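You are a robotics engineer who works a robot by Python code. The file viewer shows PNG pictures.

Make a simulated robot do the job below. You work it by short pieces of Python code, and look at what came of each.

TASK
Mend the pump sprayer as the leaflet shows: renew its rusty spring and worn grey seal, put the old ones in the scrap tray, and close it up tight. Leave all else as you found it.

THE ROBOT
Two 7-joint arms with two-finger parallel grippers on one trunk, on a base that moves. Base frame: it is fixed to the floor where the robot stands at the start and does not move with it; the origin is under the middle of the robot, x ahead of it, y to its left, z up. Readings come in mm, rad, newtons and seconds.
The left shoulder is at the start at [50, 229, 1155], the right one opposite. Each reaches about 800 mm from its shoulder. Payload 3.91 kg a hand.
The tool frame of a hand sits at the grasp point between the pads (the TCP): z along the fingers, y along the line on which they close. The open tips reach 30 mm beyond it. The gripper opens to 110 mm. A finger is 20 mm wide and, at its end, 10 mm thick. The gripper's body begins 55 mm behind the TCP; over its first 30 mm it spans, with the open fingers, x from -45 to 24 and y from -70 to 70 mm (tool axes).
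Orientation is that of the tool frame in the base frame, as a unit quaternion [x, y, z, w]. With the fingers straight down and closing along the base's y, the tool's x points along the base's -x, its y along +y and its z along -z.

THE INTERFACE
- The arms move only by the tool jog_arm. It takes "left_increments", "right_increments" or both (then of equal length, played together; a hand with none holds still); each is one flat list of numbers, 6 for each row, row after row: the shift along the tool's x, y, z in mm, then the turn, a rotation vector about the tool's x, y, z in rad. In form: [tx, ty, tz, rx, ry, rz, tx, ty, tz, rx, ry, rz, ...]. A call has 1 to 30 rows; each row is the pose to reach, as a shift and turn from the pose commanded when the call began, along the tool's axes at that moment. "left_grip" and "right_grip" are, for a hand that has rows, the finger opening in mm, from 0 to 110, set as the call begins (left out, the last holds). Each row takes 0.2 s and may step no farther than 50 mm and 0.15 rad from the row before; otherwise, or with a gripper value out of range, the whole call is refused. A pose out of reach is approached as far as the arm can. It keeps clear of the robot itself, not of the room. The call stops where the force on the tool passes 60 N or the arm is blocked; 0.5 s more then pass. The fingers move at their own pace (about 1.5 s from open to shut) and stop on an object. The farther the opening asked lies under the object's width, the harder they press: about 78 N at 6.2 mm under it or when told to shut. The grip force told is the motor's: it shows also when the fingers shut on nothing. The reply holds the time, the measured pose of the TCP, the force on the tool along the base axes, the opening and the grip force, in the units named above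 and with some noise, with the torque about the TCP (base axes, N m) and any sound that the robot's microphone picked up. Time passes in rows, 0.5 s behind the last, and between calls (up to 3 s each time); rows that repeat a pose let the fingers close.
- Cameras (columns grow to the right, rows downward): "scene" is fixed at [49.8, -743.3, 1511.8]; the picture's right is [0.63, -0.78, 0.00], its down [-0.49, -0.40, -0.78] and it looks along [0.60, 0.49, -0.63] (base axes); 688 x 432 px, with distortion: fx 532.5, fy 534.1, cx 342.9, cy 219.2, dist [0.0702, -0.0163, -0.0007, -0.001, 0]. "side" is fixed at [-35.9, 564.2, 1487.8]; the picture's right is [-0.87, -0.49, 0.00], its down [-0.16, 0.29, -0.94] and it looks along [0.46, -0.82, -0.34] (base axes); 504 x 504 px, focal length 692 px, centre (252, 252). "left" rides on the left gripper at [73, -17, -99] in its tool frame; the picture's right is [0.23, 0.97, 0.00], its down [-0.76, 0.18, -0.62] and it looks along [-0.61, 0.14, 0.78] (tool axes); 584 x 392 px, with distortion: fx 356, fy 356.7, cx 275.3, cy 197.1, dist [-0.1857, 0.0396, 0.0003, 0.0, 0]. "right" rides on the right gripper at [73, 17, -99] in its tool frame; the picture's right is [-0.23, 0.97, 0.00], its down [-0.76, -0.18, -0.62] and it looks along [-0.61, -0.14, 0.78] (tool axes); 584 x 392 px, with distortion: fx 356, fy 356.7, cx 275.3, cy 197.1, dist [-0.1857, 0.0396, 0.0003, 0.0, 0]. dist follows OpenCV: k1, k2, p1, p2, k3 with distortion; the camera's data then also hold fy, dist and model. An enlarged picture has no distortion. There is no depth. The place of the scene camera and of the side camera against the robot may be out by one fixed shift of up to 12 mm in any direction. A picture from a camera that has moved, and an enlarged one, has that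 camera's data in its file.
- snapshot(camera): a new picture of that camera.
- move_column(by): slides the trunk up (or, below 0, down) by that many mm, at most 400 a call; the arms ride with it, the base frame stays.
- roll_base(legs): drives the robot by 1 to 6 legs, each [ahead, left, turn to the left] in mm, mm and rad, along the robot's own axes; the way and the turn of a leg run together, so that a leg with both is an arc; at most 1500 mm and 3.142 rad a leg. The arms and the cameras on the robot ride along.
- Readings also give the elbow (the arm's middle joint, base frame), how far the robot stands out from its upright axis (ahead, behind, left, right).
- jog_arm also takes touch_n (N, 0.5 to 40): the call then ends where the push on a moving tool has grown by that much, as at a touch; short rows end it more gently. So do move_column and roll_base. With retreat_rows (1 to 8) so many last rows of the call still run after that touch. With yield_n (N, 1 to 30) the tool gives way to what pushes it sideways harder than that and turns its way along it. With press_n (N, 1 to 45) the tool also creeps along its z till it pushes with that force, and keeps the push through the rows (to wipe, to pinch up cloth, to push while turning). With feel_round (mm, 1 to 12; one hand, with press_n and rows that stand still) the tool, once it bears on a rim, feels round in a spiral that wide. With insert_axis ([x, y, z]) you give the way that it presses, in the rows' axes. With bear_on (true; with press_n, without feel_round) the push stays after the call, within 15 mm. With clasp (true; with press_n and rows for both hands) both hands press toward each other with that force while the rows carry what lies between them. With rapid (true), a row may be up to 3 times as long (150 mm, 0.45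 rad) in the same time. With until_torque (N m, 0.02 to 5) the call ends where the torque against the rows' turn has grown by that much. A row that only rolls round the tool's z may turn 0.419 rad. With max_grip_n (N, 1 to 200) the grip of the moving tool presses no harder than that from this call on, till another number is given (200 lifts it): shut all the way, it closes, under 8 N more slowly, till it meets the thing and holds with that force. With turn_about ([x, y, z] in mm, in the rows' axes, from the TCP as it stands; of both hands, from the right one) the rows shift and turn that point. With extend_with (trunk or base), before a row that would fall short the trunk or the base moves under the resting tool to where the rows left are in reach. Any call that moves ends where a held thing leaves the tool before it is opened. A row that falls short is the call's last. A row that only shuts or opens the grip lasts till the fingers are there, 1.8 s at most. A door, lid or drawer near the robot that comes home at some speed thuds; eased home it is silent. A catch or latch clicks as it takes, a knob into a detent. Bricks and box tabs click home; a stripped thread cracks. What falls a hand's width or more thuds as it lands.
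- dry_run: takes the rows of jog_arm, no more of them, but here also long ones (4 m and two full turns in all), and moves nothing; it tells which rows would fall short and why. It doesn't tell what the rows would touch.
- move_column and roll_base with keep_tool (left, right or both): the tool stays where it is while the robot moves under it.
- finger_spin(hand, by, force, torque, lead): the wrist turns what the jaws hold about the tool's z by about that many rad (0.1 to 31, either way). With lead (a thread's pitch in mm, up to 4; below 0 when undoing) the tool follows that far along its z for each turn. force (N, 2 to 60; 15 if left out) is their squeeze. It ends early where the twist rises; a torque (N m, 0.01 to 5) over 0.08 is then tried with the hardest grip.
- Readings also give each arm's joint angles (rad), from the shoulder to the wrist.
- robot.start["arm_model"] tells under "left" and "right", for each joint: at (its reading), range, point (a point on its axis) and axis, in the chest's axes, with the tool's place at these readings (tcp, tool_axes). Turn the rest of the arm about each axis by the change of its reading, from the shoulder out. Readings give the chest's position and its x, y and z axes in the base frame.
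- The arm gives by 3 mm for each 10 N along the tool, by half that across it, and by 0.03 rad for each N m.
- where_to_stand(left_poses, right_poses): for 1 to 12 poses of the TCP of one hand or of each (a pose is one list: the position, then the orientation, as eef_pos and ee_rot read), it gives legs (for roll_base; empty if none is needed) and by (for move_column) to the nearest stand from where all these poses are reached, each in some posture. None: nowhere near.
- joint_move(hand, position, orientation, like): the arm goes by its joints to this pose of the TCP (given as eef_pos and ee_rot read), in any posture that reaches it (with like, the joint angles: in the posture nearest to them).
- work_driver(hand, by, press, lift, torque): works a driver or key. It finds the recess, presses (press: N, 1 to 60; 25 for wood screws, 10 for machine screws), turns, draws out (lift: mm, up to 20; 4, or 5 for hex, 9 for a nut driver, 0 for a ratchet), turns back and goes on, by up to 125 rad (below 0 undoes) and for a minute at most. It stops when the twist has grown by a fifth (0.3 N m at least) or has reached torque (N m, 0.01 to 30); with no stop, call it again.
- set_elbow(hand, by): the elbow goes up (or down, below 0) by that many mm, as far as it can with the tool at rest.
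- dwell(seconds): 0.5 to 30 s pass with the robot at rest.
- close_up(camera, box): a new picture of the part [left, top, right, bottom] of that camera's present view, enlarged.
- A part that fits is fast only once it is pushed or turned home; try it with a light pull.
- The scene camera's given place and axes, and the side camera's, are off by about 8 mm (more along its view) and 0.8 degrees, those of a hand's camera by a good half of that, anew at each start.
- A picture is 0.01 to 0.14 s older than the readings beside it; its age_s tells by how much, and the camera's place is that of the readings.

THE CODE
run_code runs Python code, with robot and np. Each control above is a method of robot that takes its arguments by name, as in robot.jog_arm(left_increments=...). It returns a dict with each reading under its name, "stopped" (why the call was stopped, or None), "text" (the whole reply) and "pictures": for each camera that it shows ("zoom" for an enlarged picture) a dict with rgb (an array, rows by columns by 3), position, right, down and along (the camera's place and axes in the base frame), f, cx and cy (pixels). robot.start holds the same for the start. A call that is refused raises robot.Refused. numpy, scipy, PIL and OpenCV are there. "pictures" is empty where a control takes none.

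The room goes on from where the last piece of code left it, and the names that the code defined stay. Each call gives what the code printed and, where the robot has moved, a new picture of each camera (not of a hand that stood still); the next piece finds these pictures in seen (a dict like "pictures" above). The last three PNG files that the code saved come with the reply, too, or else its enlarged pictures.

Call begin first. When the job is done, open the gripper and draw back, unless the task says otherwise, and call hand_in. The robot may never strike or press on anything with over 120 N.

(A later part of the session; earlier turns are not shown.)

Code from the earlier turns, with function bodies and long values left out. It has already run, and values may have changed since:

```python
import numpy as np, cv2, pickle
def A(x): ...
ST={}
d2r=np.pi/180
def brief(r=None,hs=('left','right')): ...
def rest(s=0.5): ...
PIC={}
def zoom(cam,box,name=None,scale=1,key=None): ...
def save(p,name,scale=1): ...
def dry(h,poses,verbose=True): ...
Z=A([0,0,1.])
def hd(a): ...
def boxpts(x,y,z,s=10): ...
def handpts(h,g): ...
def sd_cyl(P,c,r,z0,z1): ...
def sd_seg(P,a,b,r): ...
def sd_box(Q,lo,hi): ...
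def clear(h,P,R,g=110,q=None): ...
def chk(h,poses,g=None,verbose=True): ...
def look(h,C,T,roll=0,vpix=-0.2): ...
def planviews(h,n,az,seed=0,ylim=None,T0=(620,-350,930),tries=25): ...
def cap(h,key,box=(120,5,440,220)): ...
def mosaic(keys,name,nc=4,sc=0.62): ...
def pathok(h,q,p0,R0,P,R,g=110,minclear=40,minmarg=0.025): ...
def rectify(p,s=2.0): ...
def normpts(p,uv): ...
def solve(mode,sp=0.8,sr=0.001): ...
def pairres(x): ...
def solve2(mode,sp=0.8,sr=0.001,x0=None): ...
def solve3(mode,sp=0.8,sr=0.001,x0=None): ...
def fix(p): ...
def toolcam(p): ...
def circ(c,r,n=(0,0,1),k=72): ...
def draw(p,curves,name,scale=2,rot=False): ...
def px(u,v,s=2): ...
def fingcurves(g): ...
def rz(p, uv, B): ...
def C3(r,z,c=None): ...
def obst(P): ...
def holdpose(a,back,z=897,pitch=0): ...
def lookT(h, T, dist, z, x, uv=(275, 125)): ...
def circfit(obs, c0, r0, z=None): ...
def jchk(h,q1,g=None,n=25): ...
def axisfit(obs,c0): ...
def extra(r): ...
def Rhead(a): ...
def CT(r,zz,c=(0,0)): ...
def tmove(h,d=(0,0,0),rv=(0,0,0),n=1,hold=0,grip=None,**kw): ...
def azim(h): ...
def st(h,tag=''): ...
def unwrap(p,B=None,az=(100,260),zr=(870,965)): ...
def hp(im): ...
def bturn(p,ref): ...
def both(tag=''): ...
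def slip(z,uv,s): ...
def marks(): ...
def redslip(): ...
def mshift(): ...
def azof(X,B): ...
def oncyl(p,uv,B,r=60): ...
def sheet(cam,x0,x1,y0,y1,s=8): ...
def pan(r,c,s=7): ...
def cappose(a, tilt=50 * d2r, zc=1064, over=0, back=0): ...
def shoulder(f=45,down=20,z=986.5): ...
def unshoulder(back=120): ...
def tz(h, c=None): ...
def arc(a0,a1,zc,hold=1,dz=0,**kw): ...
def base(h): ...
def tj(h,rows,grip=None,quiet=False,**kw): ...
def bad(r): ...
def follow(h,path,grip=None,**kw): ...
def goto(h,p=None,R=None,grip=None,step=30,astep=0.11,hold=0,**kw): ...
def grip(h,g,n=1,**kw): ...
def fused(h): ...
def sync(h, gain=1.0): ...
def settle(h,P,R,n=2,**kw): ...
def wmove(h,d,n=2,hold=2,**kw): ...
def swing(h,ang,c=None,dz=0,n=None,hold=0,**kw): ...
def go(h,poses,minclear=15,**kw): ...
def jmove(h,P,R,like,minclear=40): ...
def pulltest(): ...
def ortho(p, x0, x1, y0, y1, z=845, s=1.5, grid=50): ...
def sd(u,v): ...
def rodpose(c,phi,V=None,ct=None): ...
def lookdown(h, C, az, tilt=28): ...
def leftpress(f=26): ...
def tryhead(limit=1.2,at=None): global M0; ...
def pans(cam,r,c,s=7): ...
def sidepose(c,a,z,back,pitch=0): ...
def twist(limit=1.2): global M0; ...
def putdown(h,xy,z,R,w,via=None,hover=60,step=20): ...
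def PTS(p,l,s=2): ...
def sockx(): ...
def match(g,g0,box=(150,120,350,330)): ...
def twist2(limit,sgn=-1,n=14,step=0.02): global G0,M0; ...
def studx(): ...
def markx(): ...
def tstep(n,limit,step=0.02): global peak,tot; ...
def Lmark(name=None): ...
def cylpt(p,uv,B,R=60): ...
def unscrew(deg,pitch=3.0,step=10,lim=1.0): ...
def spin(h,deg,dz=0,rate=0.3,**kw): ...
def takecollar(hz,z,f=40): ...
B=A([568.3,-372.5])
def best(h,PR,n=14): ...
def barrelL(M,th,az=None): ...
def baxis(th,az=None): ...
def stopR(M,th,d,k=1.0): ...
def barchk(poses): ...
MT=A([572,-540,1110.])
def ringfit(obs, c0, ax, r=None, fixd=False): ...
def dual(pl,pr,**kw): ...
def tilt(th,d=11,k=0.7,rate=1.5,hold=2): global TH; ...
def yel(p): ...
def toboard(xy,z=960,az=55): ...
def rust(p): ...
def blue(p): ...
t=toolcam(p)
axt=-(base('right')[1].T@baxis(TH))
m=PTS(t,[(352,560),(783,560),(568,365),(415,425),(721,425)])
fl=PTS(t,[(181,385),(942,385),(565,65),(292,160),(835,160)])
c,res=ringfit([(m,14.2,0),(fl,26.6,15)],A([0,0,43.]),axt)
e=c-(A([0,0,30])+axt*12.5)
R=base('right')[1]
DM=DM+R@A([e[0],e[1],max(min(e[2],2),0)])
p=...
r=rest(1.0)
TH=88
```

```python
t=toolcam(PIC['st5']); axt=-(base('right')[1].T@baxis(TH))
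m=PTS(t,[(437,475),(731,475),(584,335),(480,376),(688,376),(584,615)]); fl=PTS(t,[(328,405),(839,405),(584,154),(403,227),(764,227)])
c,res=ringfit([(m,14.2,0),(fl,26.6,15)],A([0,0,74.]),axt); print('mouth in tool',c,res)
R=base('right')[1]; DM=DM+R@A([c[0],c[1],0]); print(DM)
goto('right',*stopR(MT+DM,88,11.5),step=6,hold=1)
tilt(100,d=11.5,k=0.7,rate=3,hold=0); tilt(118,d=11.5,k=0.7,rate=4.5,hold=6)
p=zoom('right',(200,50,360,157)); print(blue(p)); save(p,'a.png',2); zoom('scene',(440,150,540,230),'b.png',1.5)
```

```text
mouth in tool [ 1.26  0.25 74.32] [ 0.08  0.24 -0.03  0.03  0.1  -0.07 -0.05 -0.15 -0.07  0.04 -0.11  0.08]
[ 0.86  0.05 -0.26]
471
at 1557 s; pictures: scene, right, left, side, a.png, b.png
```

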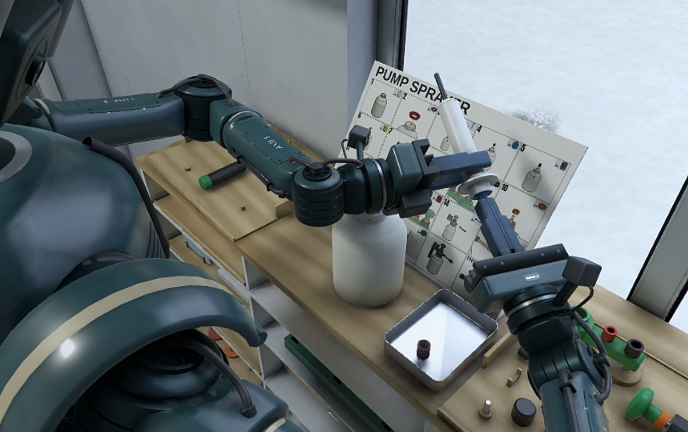

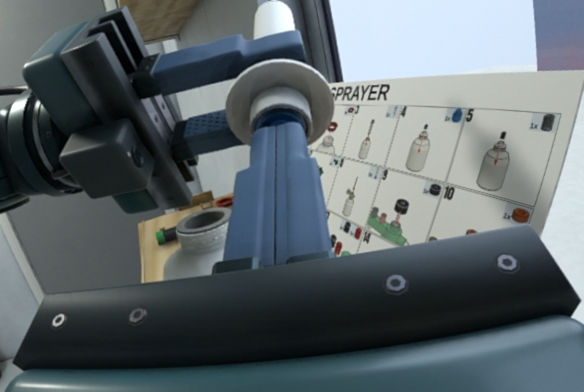

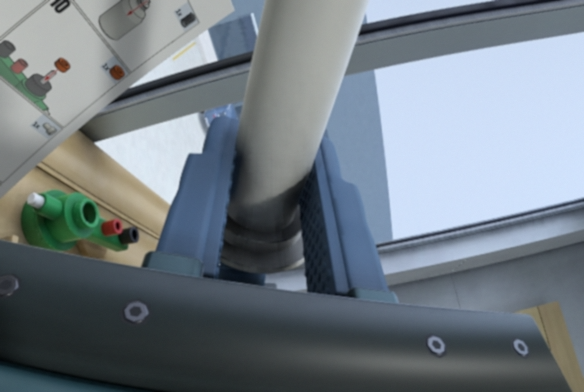

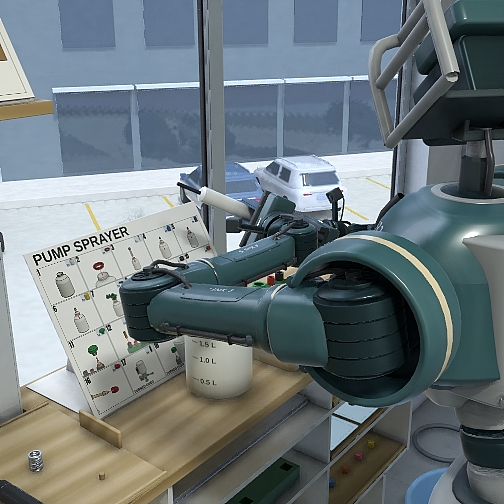

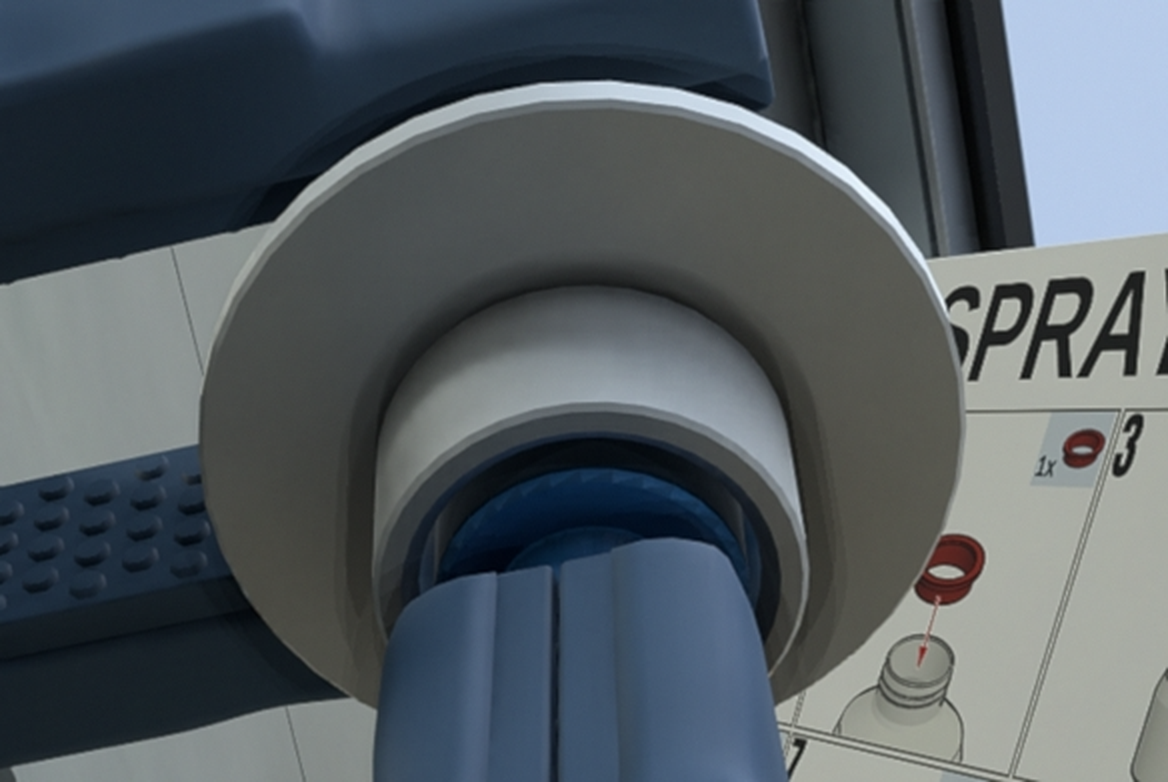

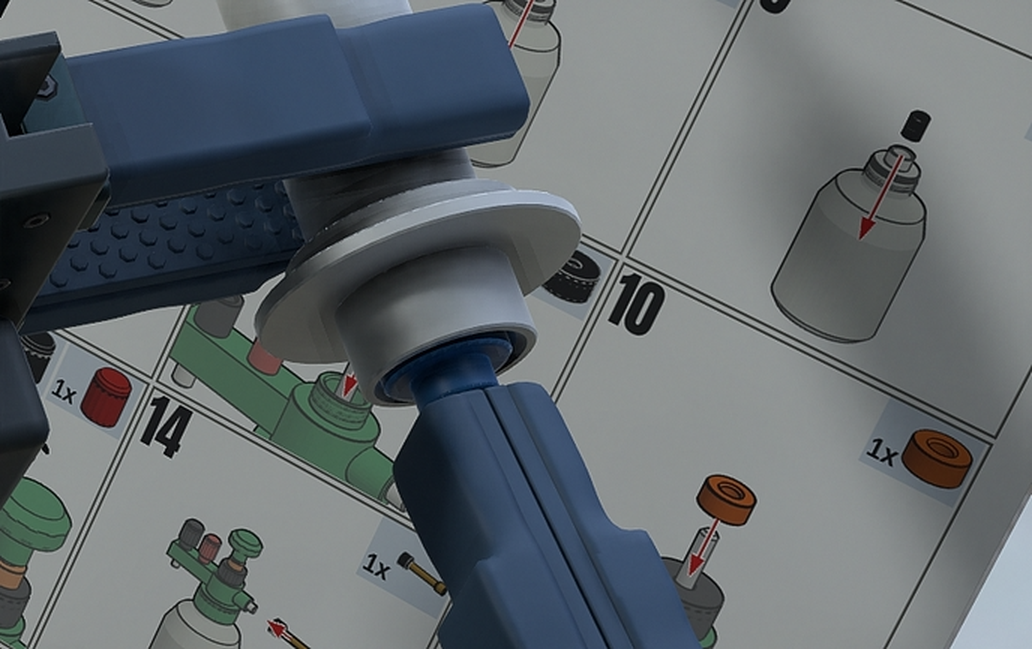

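```python
tilt(89,d=11.5,k=0.7,rate=2); goto('right',*stopR(MT+DM,89,15),step=2,hold=1); grip('right',24,n=5); rest()
p=zoom('right',(200,50,360,170),'a.png',2,key='bl1'); zoom('scene',(440,150,540,230),'b.png',1.5)
```

```text
at 1564 s; pictures: scene, right, left, side, a.png, b.png
```

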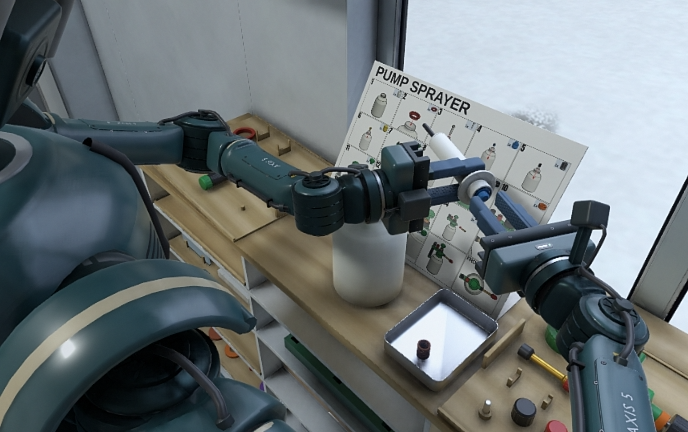

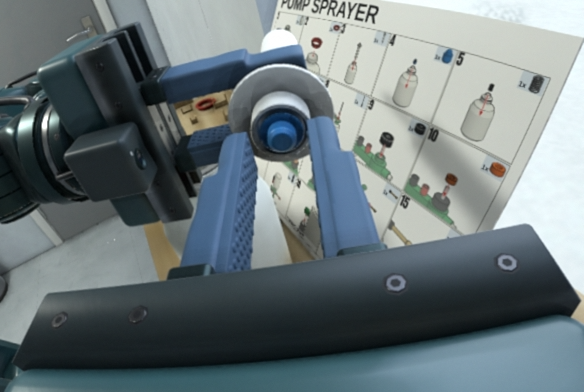

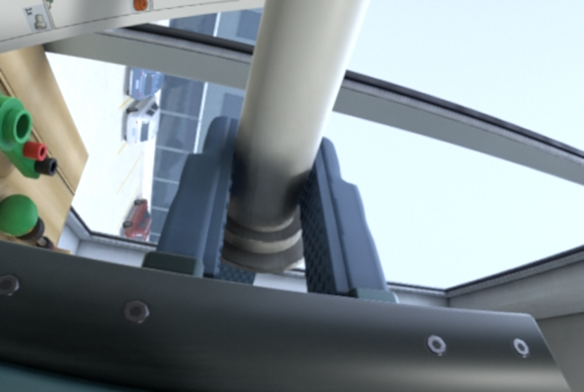

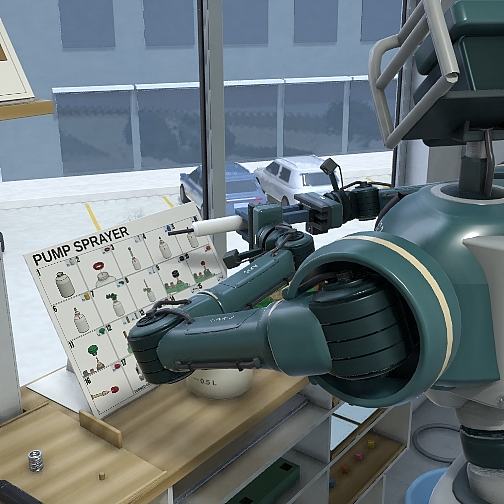

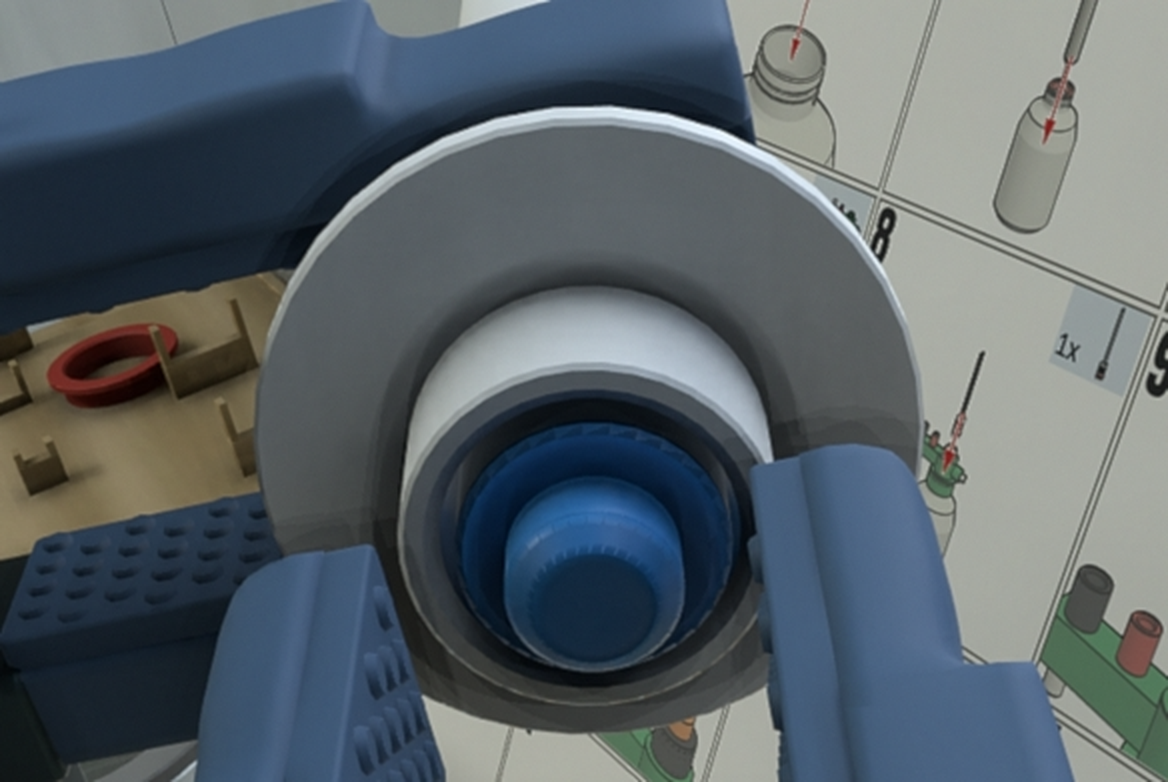

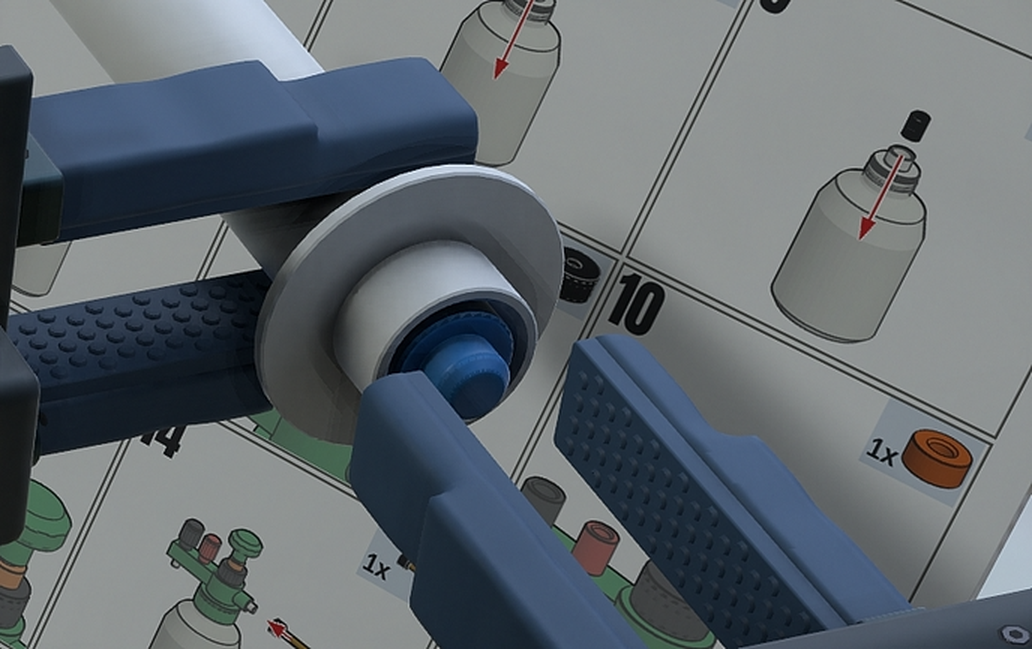

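```python
t=toolcam(PIC['bl1'])
sc,res=circfit(PTS(t,[(459,548),(735,548),(597,420),(499,458),(695,458)]),(0,0),10.3,44.3); print('body',sc,res)
tmove('right',(sc[0],sc[1],0),n=1,hold=1); p0=base('right')[0]
r=tmove('right',(0,0,17),n=18,touch_n=1.5,quiet=True); rest(); print(str(r['stopped'])[:20],(fused('right')[0]-p0)@base('right')[1][:,2])
tmove('right',(0,0,-0.4),n=1,hold=1)
grip('right',0,n=6,max_grip_n=8); grip('right',0,n=3,max_grip_n=22); rest(); both()
r=tmove('right',(0,0,-8),n=8,hold=1,touch_n=3); zoom('scene',(440,150,560,240),'a.png',1.5); both()
```

```text
body [-2.55  0.21 10.36] [-0.01  0.03  0.06 -0.01 -0.07]
stopped in row 14 (r 11.413804811443466
 r p [ 554.1 -567.9 1107.8] az 58.3 F [-1.2  0.4  0.5] T [ 0.    0.   -0.01] gap 11.6 gf 20.9 q7 -1.833
      left F [ 0.   0.4 -0.9] T [ 0.01  0.06 -0.02] 26.0 61.9 [ 584.4 -502.2 1108.8]
 r p [ 548.  -573.3 1109.1] az 53.9 F [ 0.2 -0.1  0.4] T [ 0.01 -0.01 -0.03] gap 11.6 gf 20.5 q7 -1.834
      left F [ 0.1  0.1 -1.1] T [-0.01  0.03 -0.03] 26.0 62.3 [ 584.2 -502.2 1108.7]
at 1574 s; pictures: scene, right, side, a.png
```

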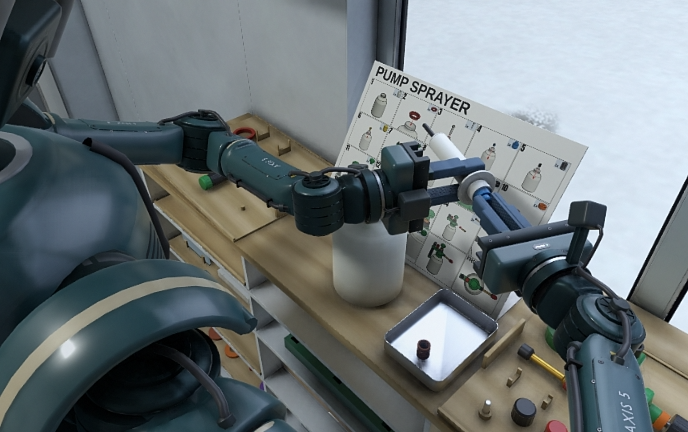

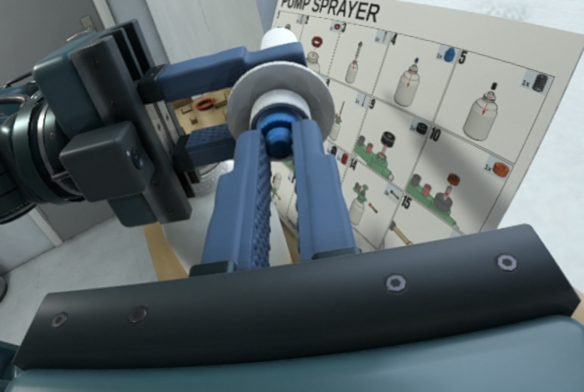

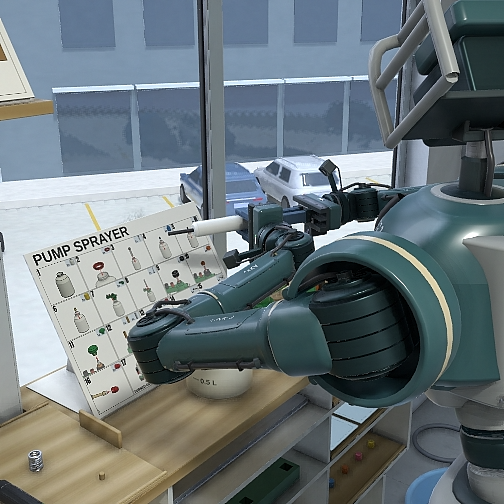

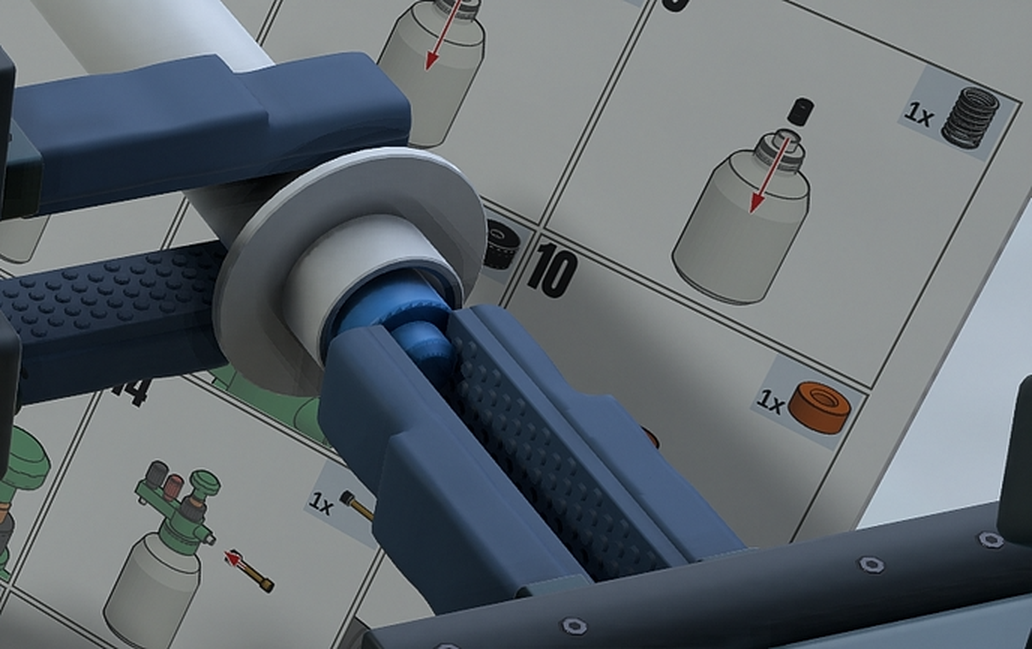

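```python
r=tmove('right',(0,0,-24),n=14,hold=1,touch_n=3); zoom('scene',(440,150,560,240),'a.png',1.5); zoom('right',(200,50,360,170),None,key='bl2')
BP=A([474,-846.])
go('right',toboard(BP,z=970),step=25,astep=0.09); settle('right',A([*BP,925]),Rhead(55*d2r),step=10,n=1); st('right')
zoom('right',(130,0,430,200),'b.png',1.5,key='bl3')
```

```text
r p [ 473.6 -845.7  925.8] az 55.2 F [ 0.7  0.5 -0.1] T [0.   0.03 0.03] gap 11.6 gf 20.7 q7 -1.009
at 1586 s; pictures: scene, right, side, a.png, b.png
```

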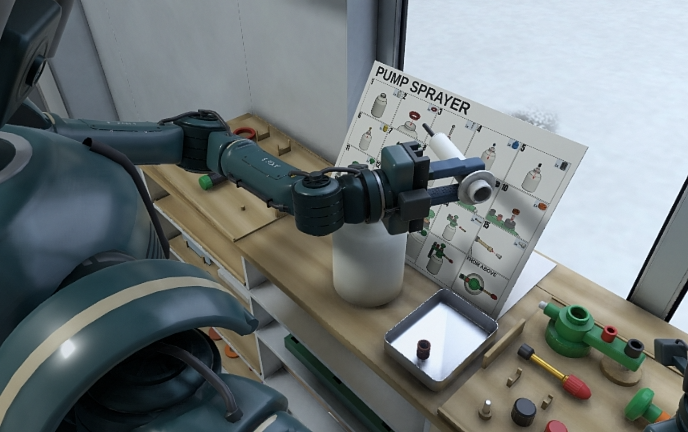

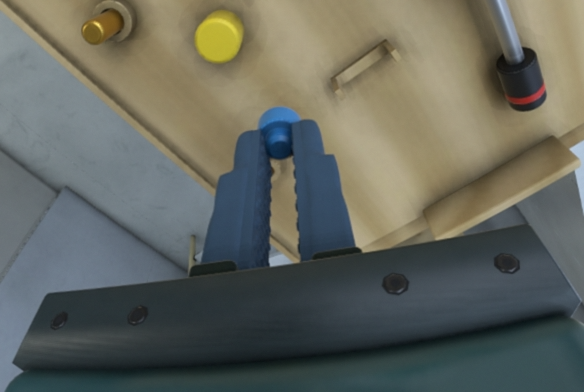

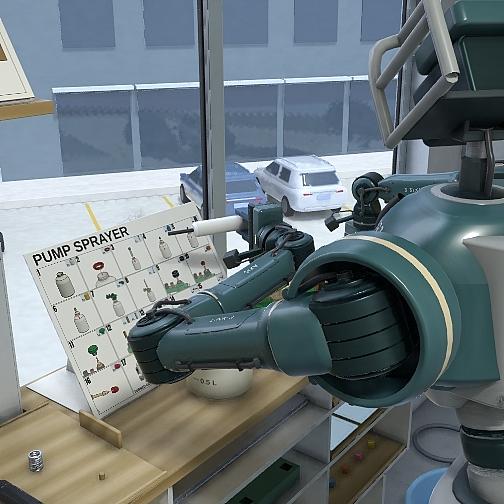

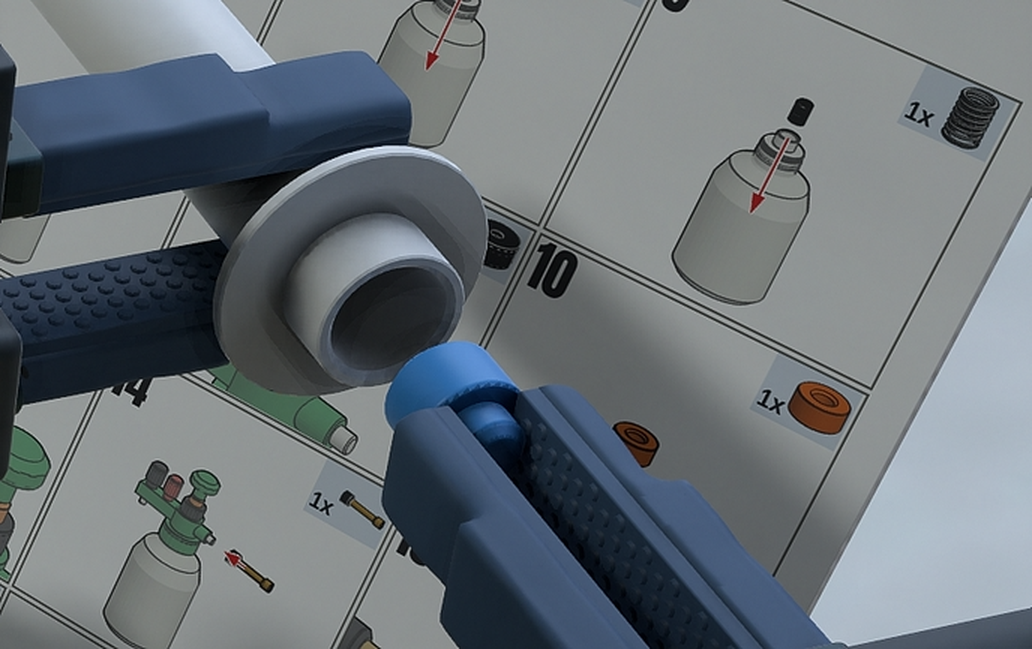

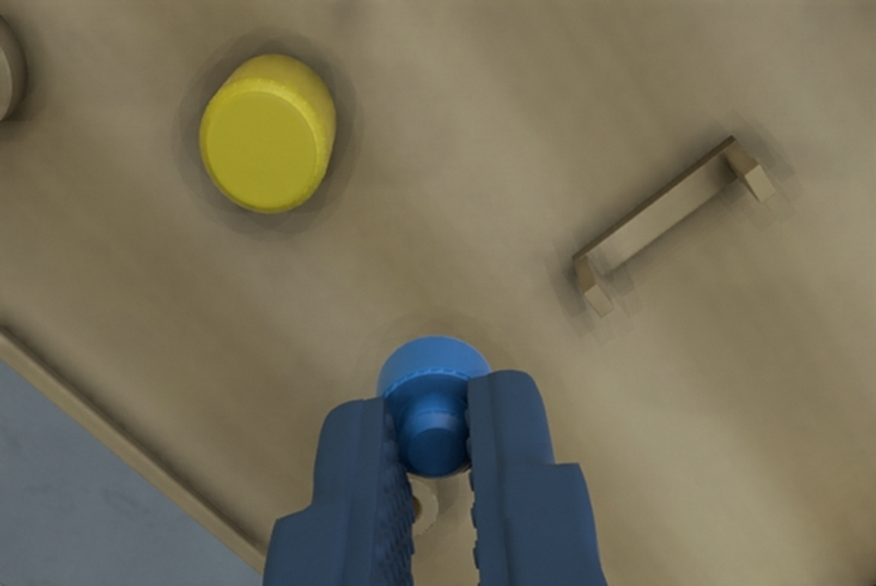

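```python
t=toolcam(PIC['bl2']); save(PIC['bl2'],'c.png',2)
goto('right',A([*BP,906]),None,step=6,touch_n=2)
r=goto('right',A([*BP,882]),None,step=1,touch_n=1.5,quiet=True); rest(); st('right',str(r['stopped'])[:20]); BLUEPUT=fused('right'); print(BLUEPUT[0])
zoom('right',(220,80,340,170),'a.png',1.5)
if r['stopped']:
    grip('right',16,n=6,max_grip_n=5); rest(); zoom('right',(220,80,340,170),'b.png',1.5)
```

```text
stopped in row 17 (r r p [ 472.1 -845.5  891.3] az 55.2 F [0.5 0.4 0. ] T [-0.04 -0.02 -0.04] gap 11.6 gf 20.9 q7 -1.012
[ 472.43 -845.56  891.55]
at 1594 s; pictures: scene, right, side, c.png, a.png, b.png
```

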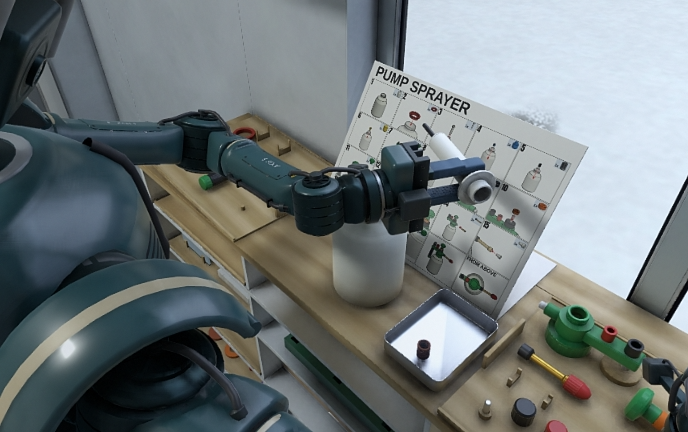

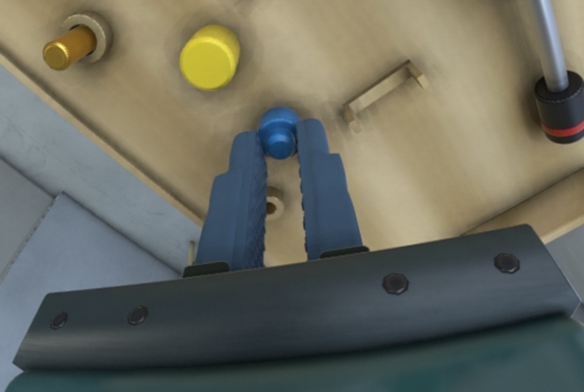

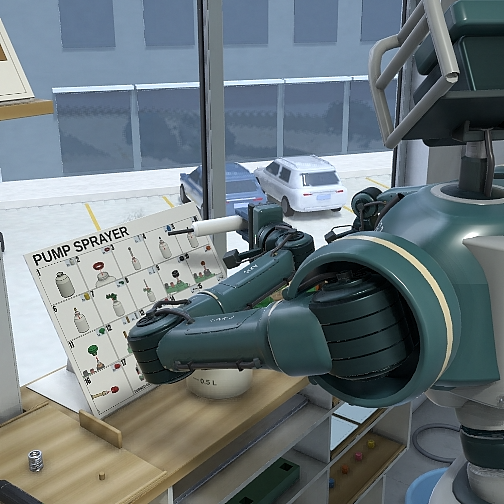

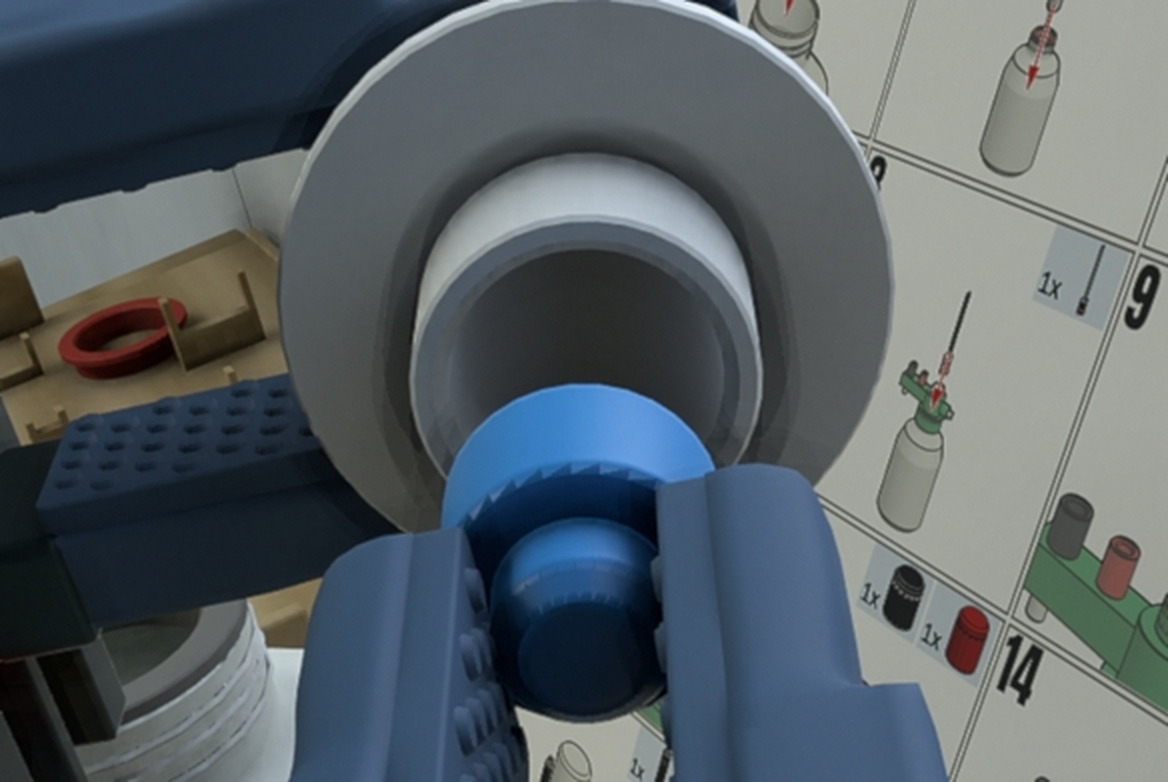

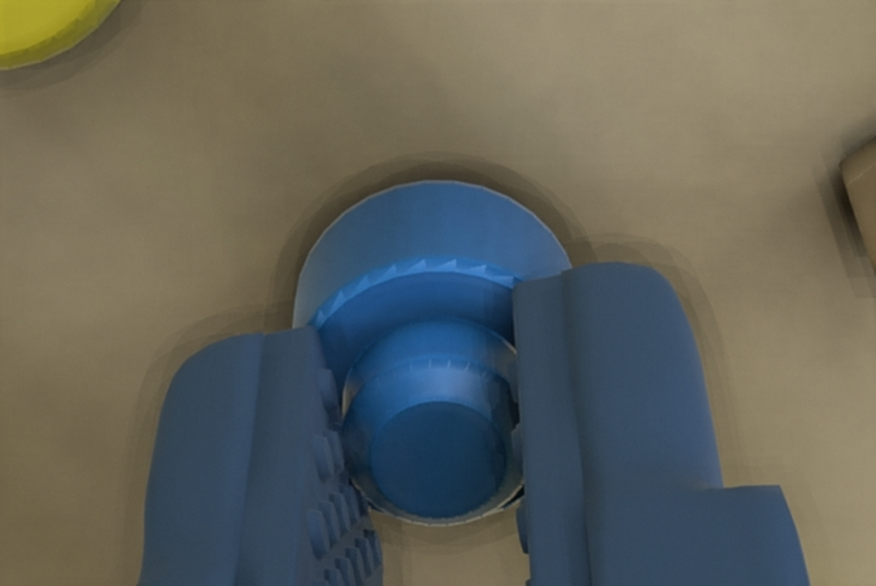

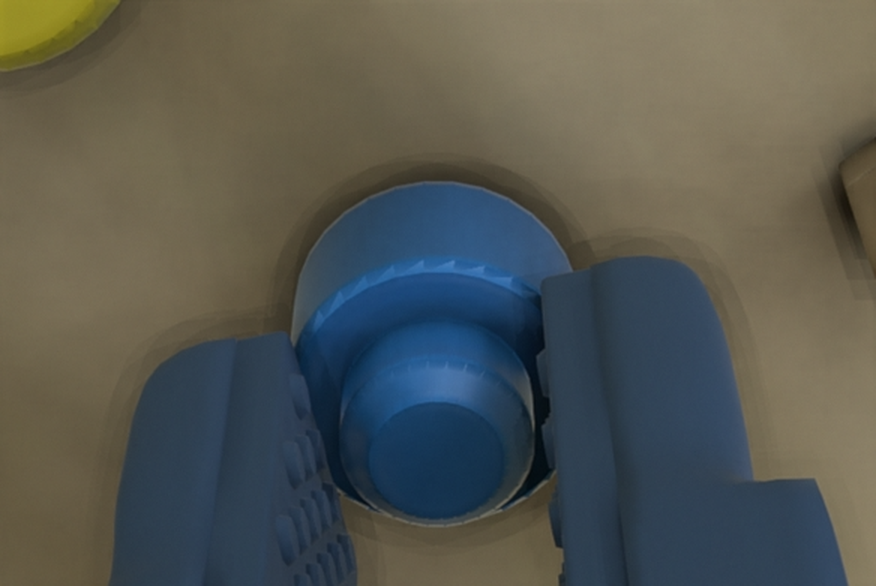

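```python
grip('right',26,n=3); wmove('right',(0,0,45),n=6,hold=1); sync('right'); zoom('right',(180,20,380,154),None,key='bput')
go('right',[(A([480,-780,1030]),Rhead(30*d2r))],step=30)
MPK=A([655,-185,1190.])
pl=[barrelL(MT+Z*90,80),barrelL(A([620,-400,1230.]),50,-30),barrelL(A([650,-260,1230.]),15,-22),barrelL(MPK,0,-20)]
chk('left',pl); print(barchk(pl)); dry('left',pl)
```

```text
chk [ 584. -503. 1193.] clear 48 body/neck ikerr 0 [ 1.28  0.01 -1.26  1.78 -0.11 -1.24 -0.19]
  chk [ 625. -370. 1205.] clear 97 cam/neck ikerr 0 [ 1.08  0.3  -0.97  2.06 -0.03 -1.23  0.08]
  chk [ 643. -247. 1194.] clear 102 upper/table ikerr 0 [ 0.79  0.46 -0.62  2.24  0.02 -1.21  0.47]
  chk [ 644. -182. 1152.] clear 103 upper/table ikerr 0 [ 0.52  0.58 -0.42  2.31  0.06 -1.04  0.66]
(101.33027134278835, 'neck')
dry: every row is in reach
at 1598 s; pictures: scene, right, side, 2166_zoom.png
```

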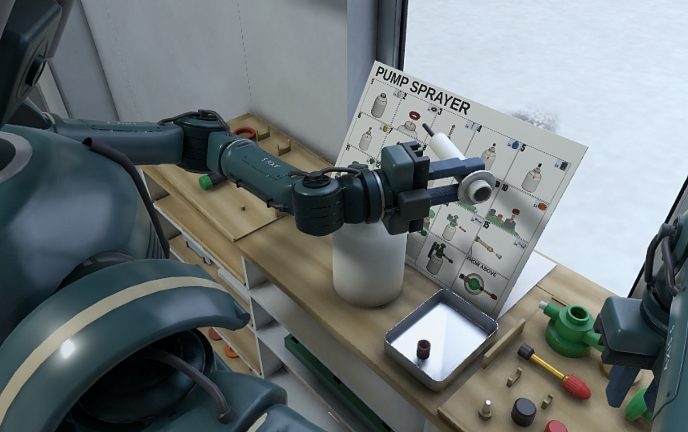

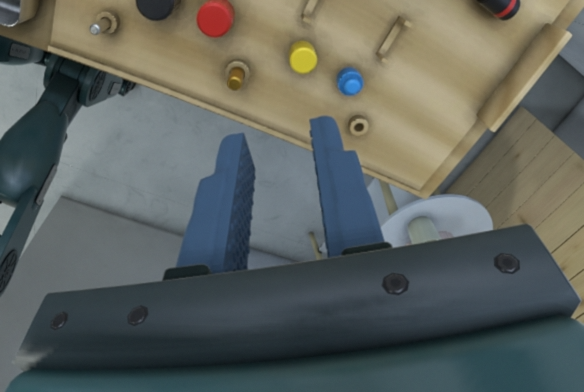

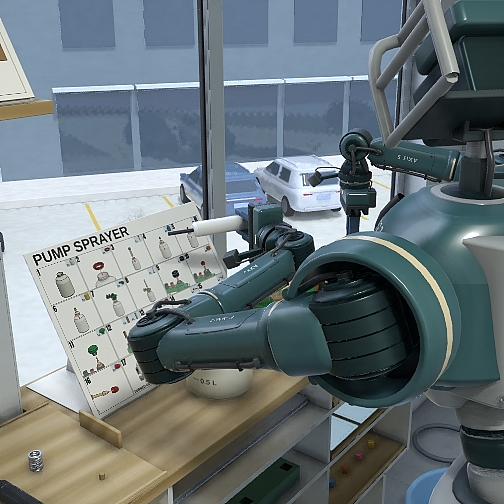

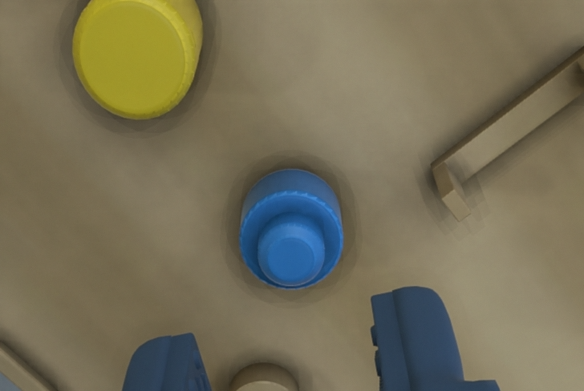

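```python
go('left',pl,step=25,astep=0.09); sync('left')
Rs=Rhead(-55*d2r)
go('right',[(A([520,-560,1120]),Rhead(-10*d2r)),(A([*B,1120]),Rs)],step=30,grip=46,max_grip_n=200); settle('right',A([*B,1075]),Rs,step=12); brief()
p=zoom('right',(180,30,380,164),'a.png',2,key='seal1'); zoom('side',(180,255,260,335),'b.png',1.5,key='seal1s')
```

```text
left p [ 643.3 -182.1 1153.6] z [0.942, -0.336, 0.005] x [0.006, 0.0, -1.0] F [-0.3  0.  -0.2] T [-0.01 -0.01  0.02] gap 26.0 gf 61.6 q [ 0.51  0.56 -0.41  2.31  0.04 -1.04  0.65] el [359.  78. 951.]
right p [ 568.5 -371.4 1075. ] z [0.0, -0.0, -1.0] x [0.571, -0.821, 0.0] F [1.  0.3 0.2] T [0.01 0.   0.  ] gap 46.4 gf 0.1 q [ 1.77  0.29 -1.56  1.49 -1.39  1.65  2.02] el [ 403. -625. 1235.]
t 1612.5 stopped None chest [ 105.4 -273.7 1176.9] ["right joints allow a turn about the tool's z of: [1.047, -4.887]"]
at 1612 s; pictures: scene, right, left, side, a.png, b.png
```

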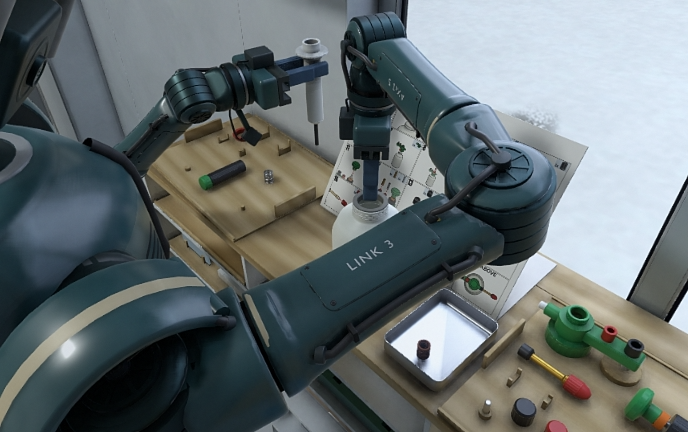

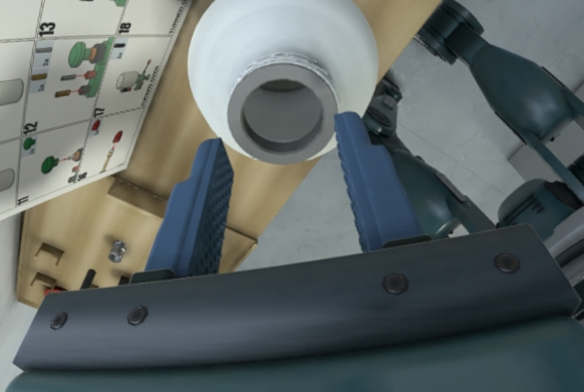

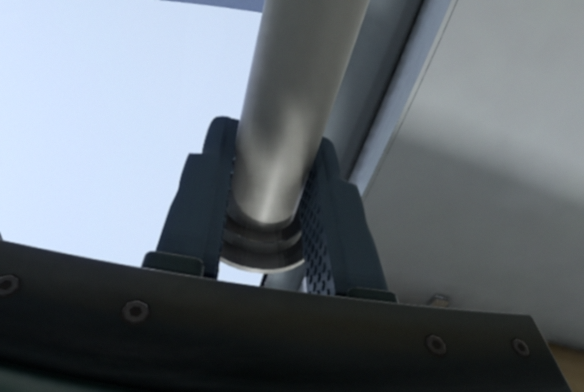

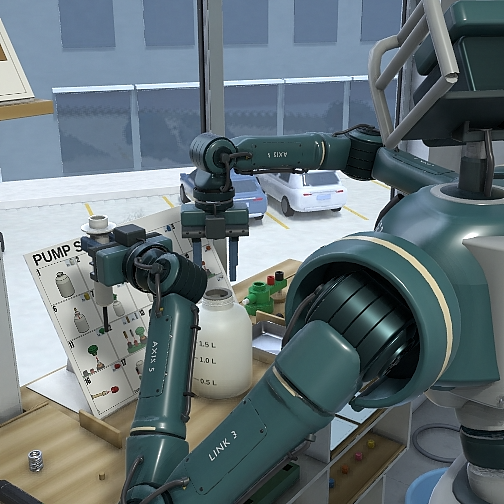

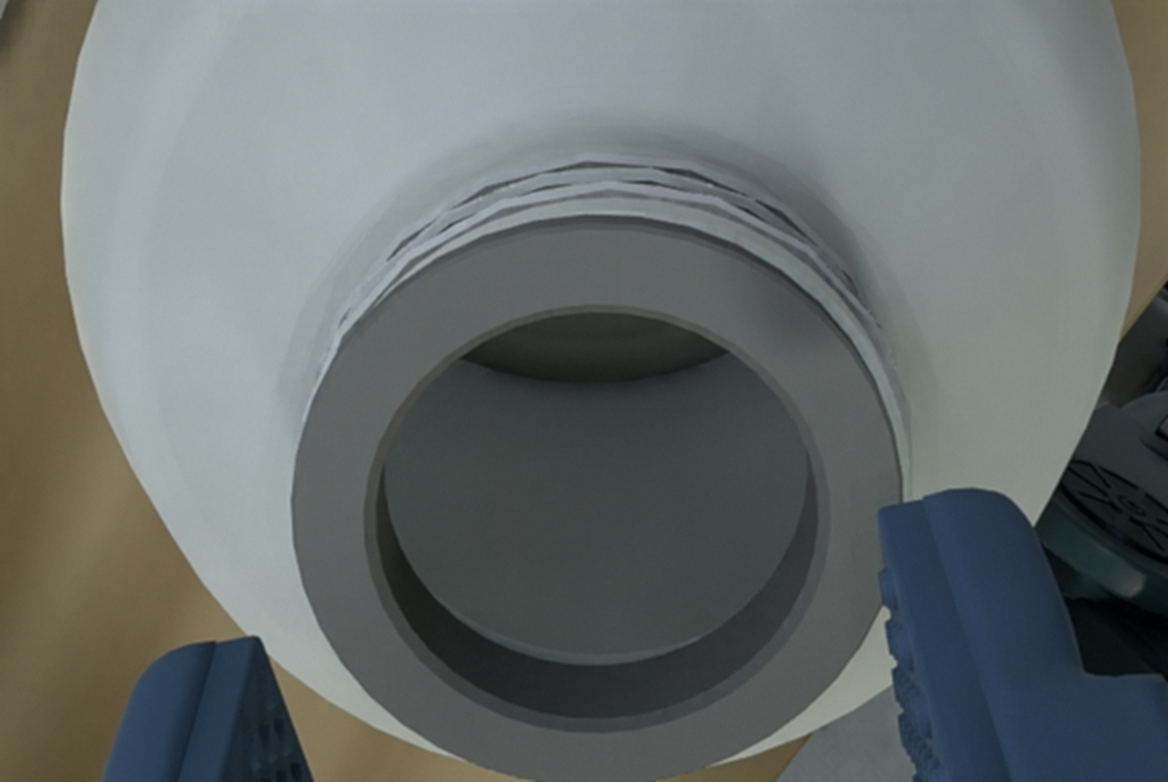

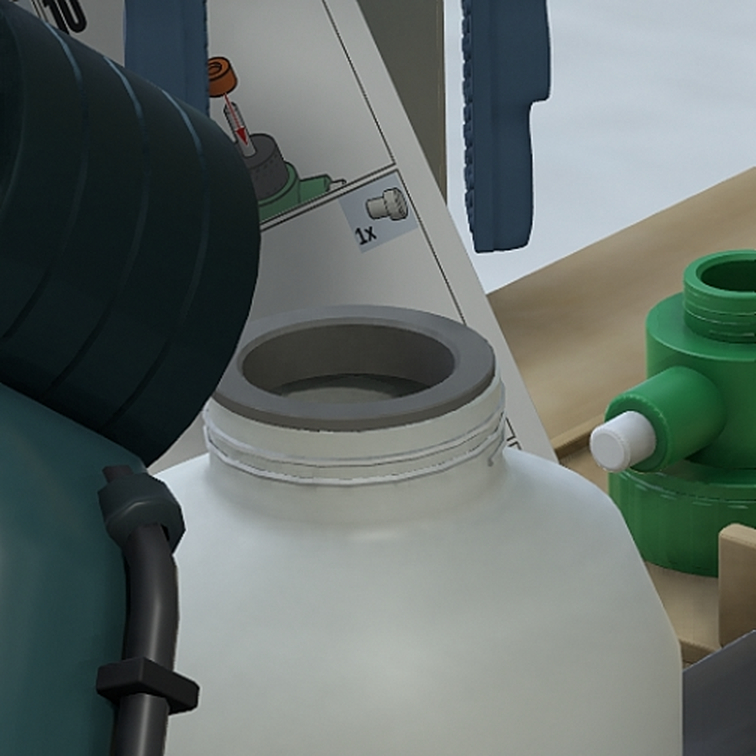

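```python
t=toolcam(PIC['seal1']); f=fix(PIC['seal1']); zt=fused('right')[0][2]
inn=[(364,520),(830,520),(597,305),(597,733),(432,368),(762,368),(432,672),(762,672)]; out=[(291,510),(903,510),(597,216),(380,300),(814,300),(385,712),(810,712)]
ci,res=circfit(PTS(t,inn),(0,0),21,zt-1020.7); co,res2=circfit(PTS(t,out),(0,0),27,zt-1020.2); print(zt,ci,res,co,res2)
print(circfit(PTS(f,inn),B,21,1020.7)[0])
tmove('right',(ci[0],ci[1],0),n=1,hold=1,grip=43); goto('right',base('right')[0]*A([1,1,0])+Z*1058,None,step=6)
r=tmove('right',(0,0,12),n=16,touch_n=1.5,quiet=True); rest(); st('right',str(r['stopped'])[:20]); ZT=np.mean([fused('right')[0][2] for i in range(3)]); print(ZT)
zoom('side',(190,270,250,330),'b.png',1.5)
```

```text
1074.4803200232477 [-0.46  1.01 20.69] [-0.03 -0.05  0.02 -0.08  0.1  -0.11 -0.04  0.18] [-0.34  1.04 27.39] [-0.24 -0.3   0.2   0.17 -0.12 -0.02  0.32]
[ 568.55 -372.72   20.67]
stopped in row 12 (r r p [ 567.5 -371.  1050.5] az -55.0 F [ 0.4  0.5 -0.2] T [0.03 0.   0.01] gap 43.4 gf 0.0 q7 2.028
1050.9461653917494
at 1617 s; pictures: scene, right, side, b.png
```

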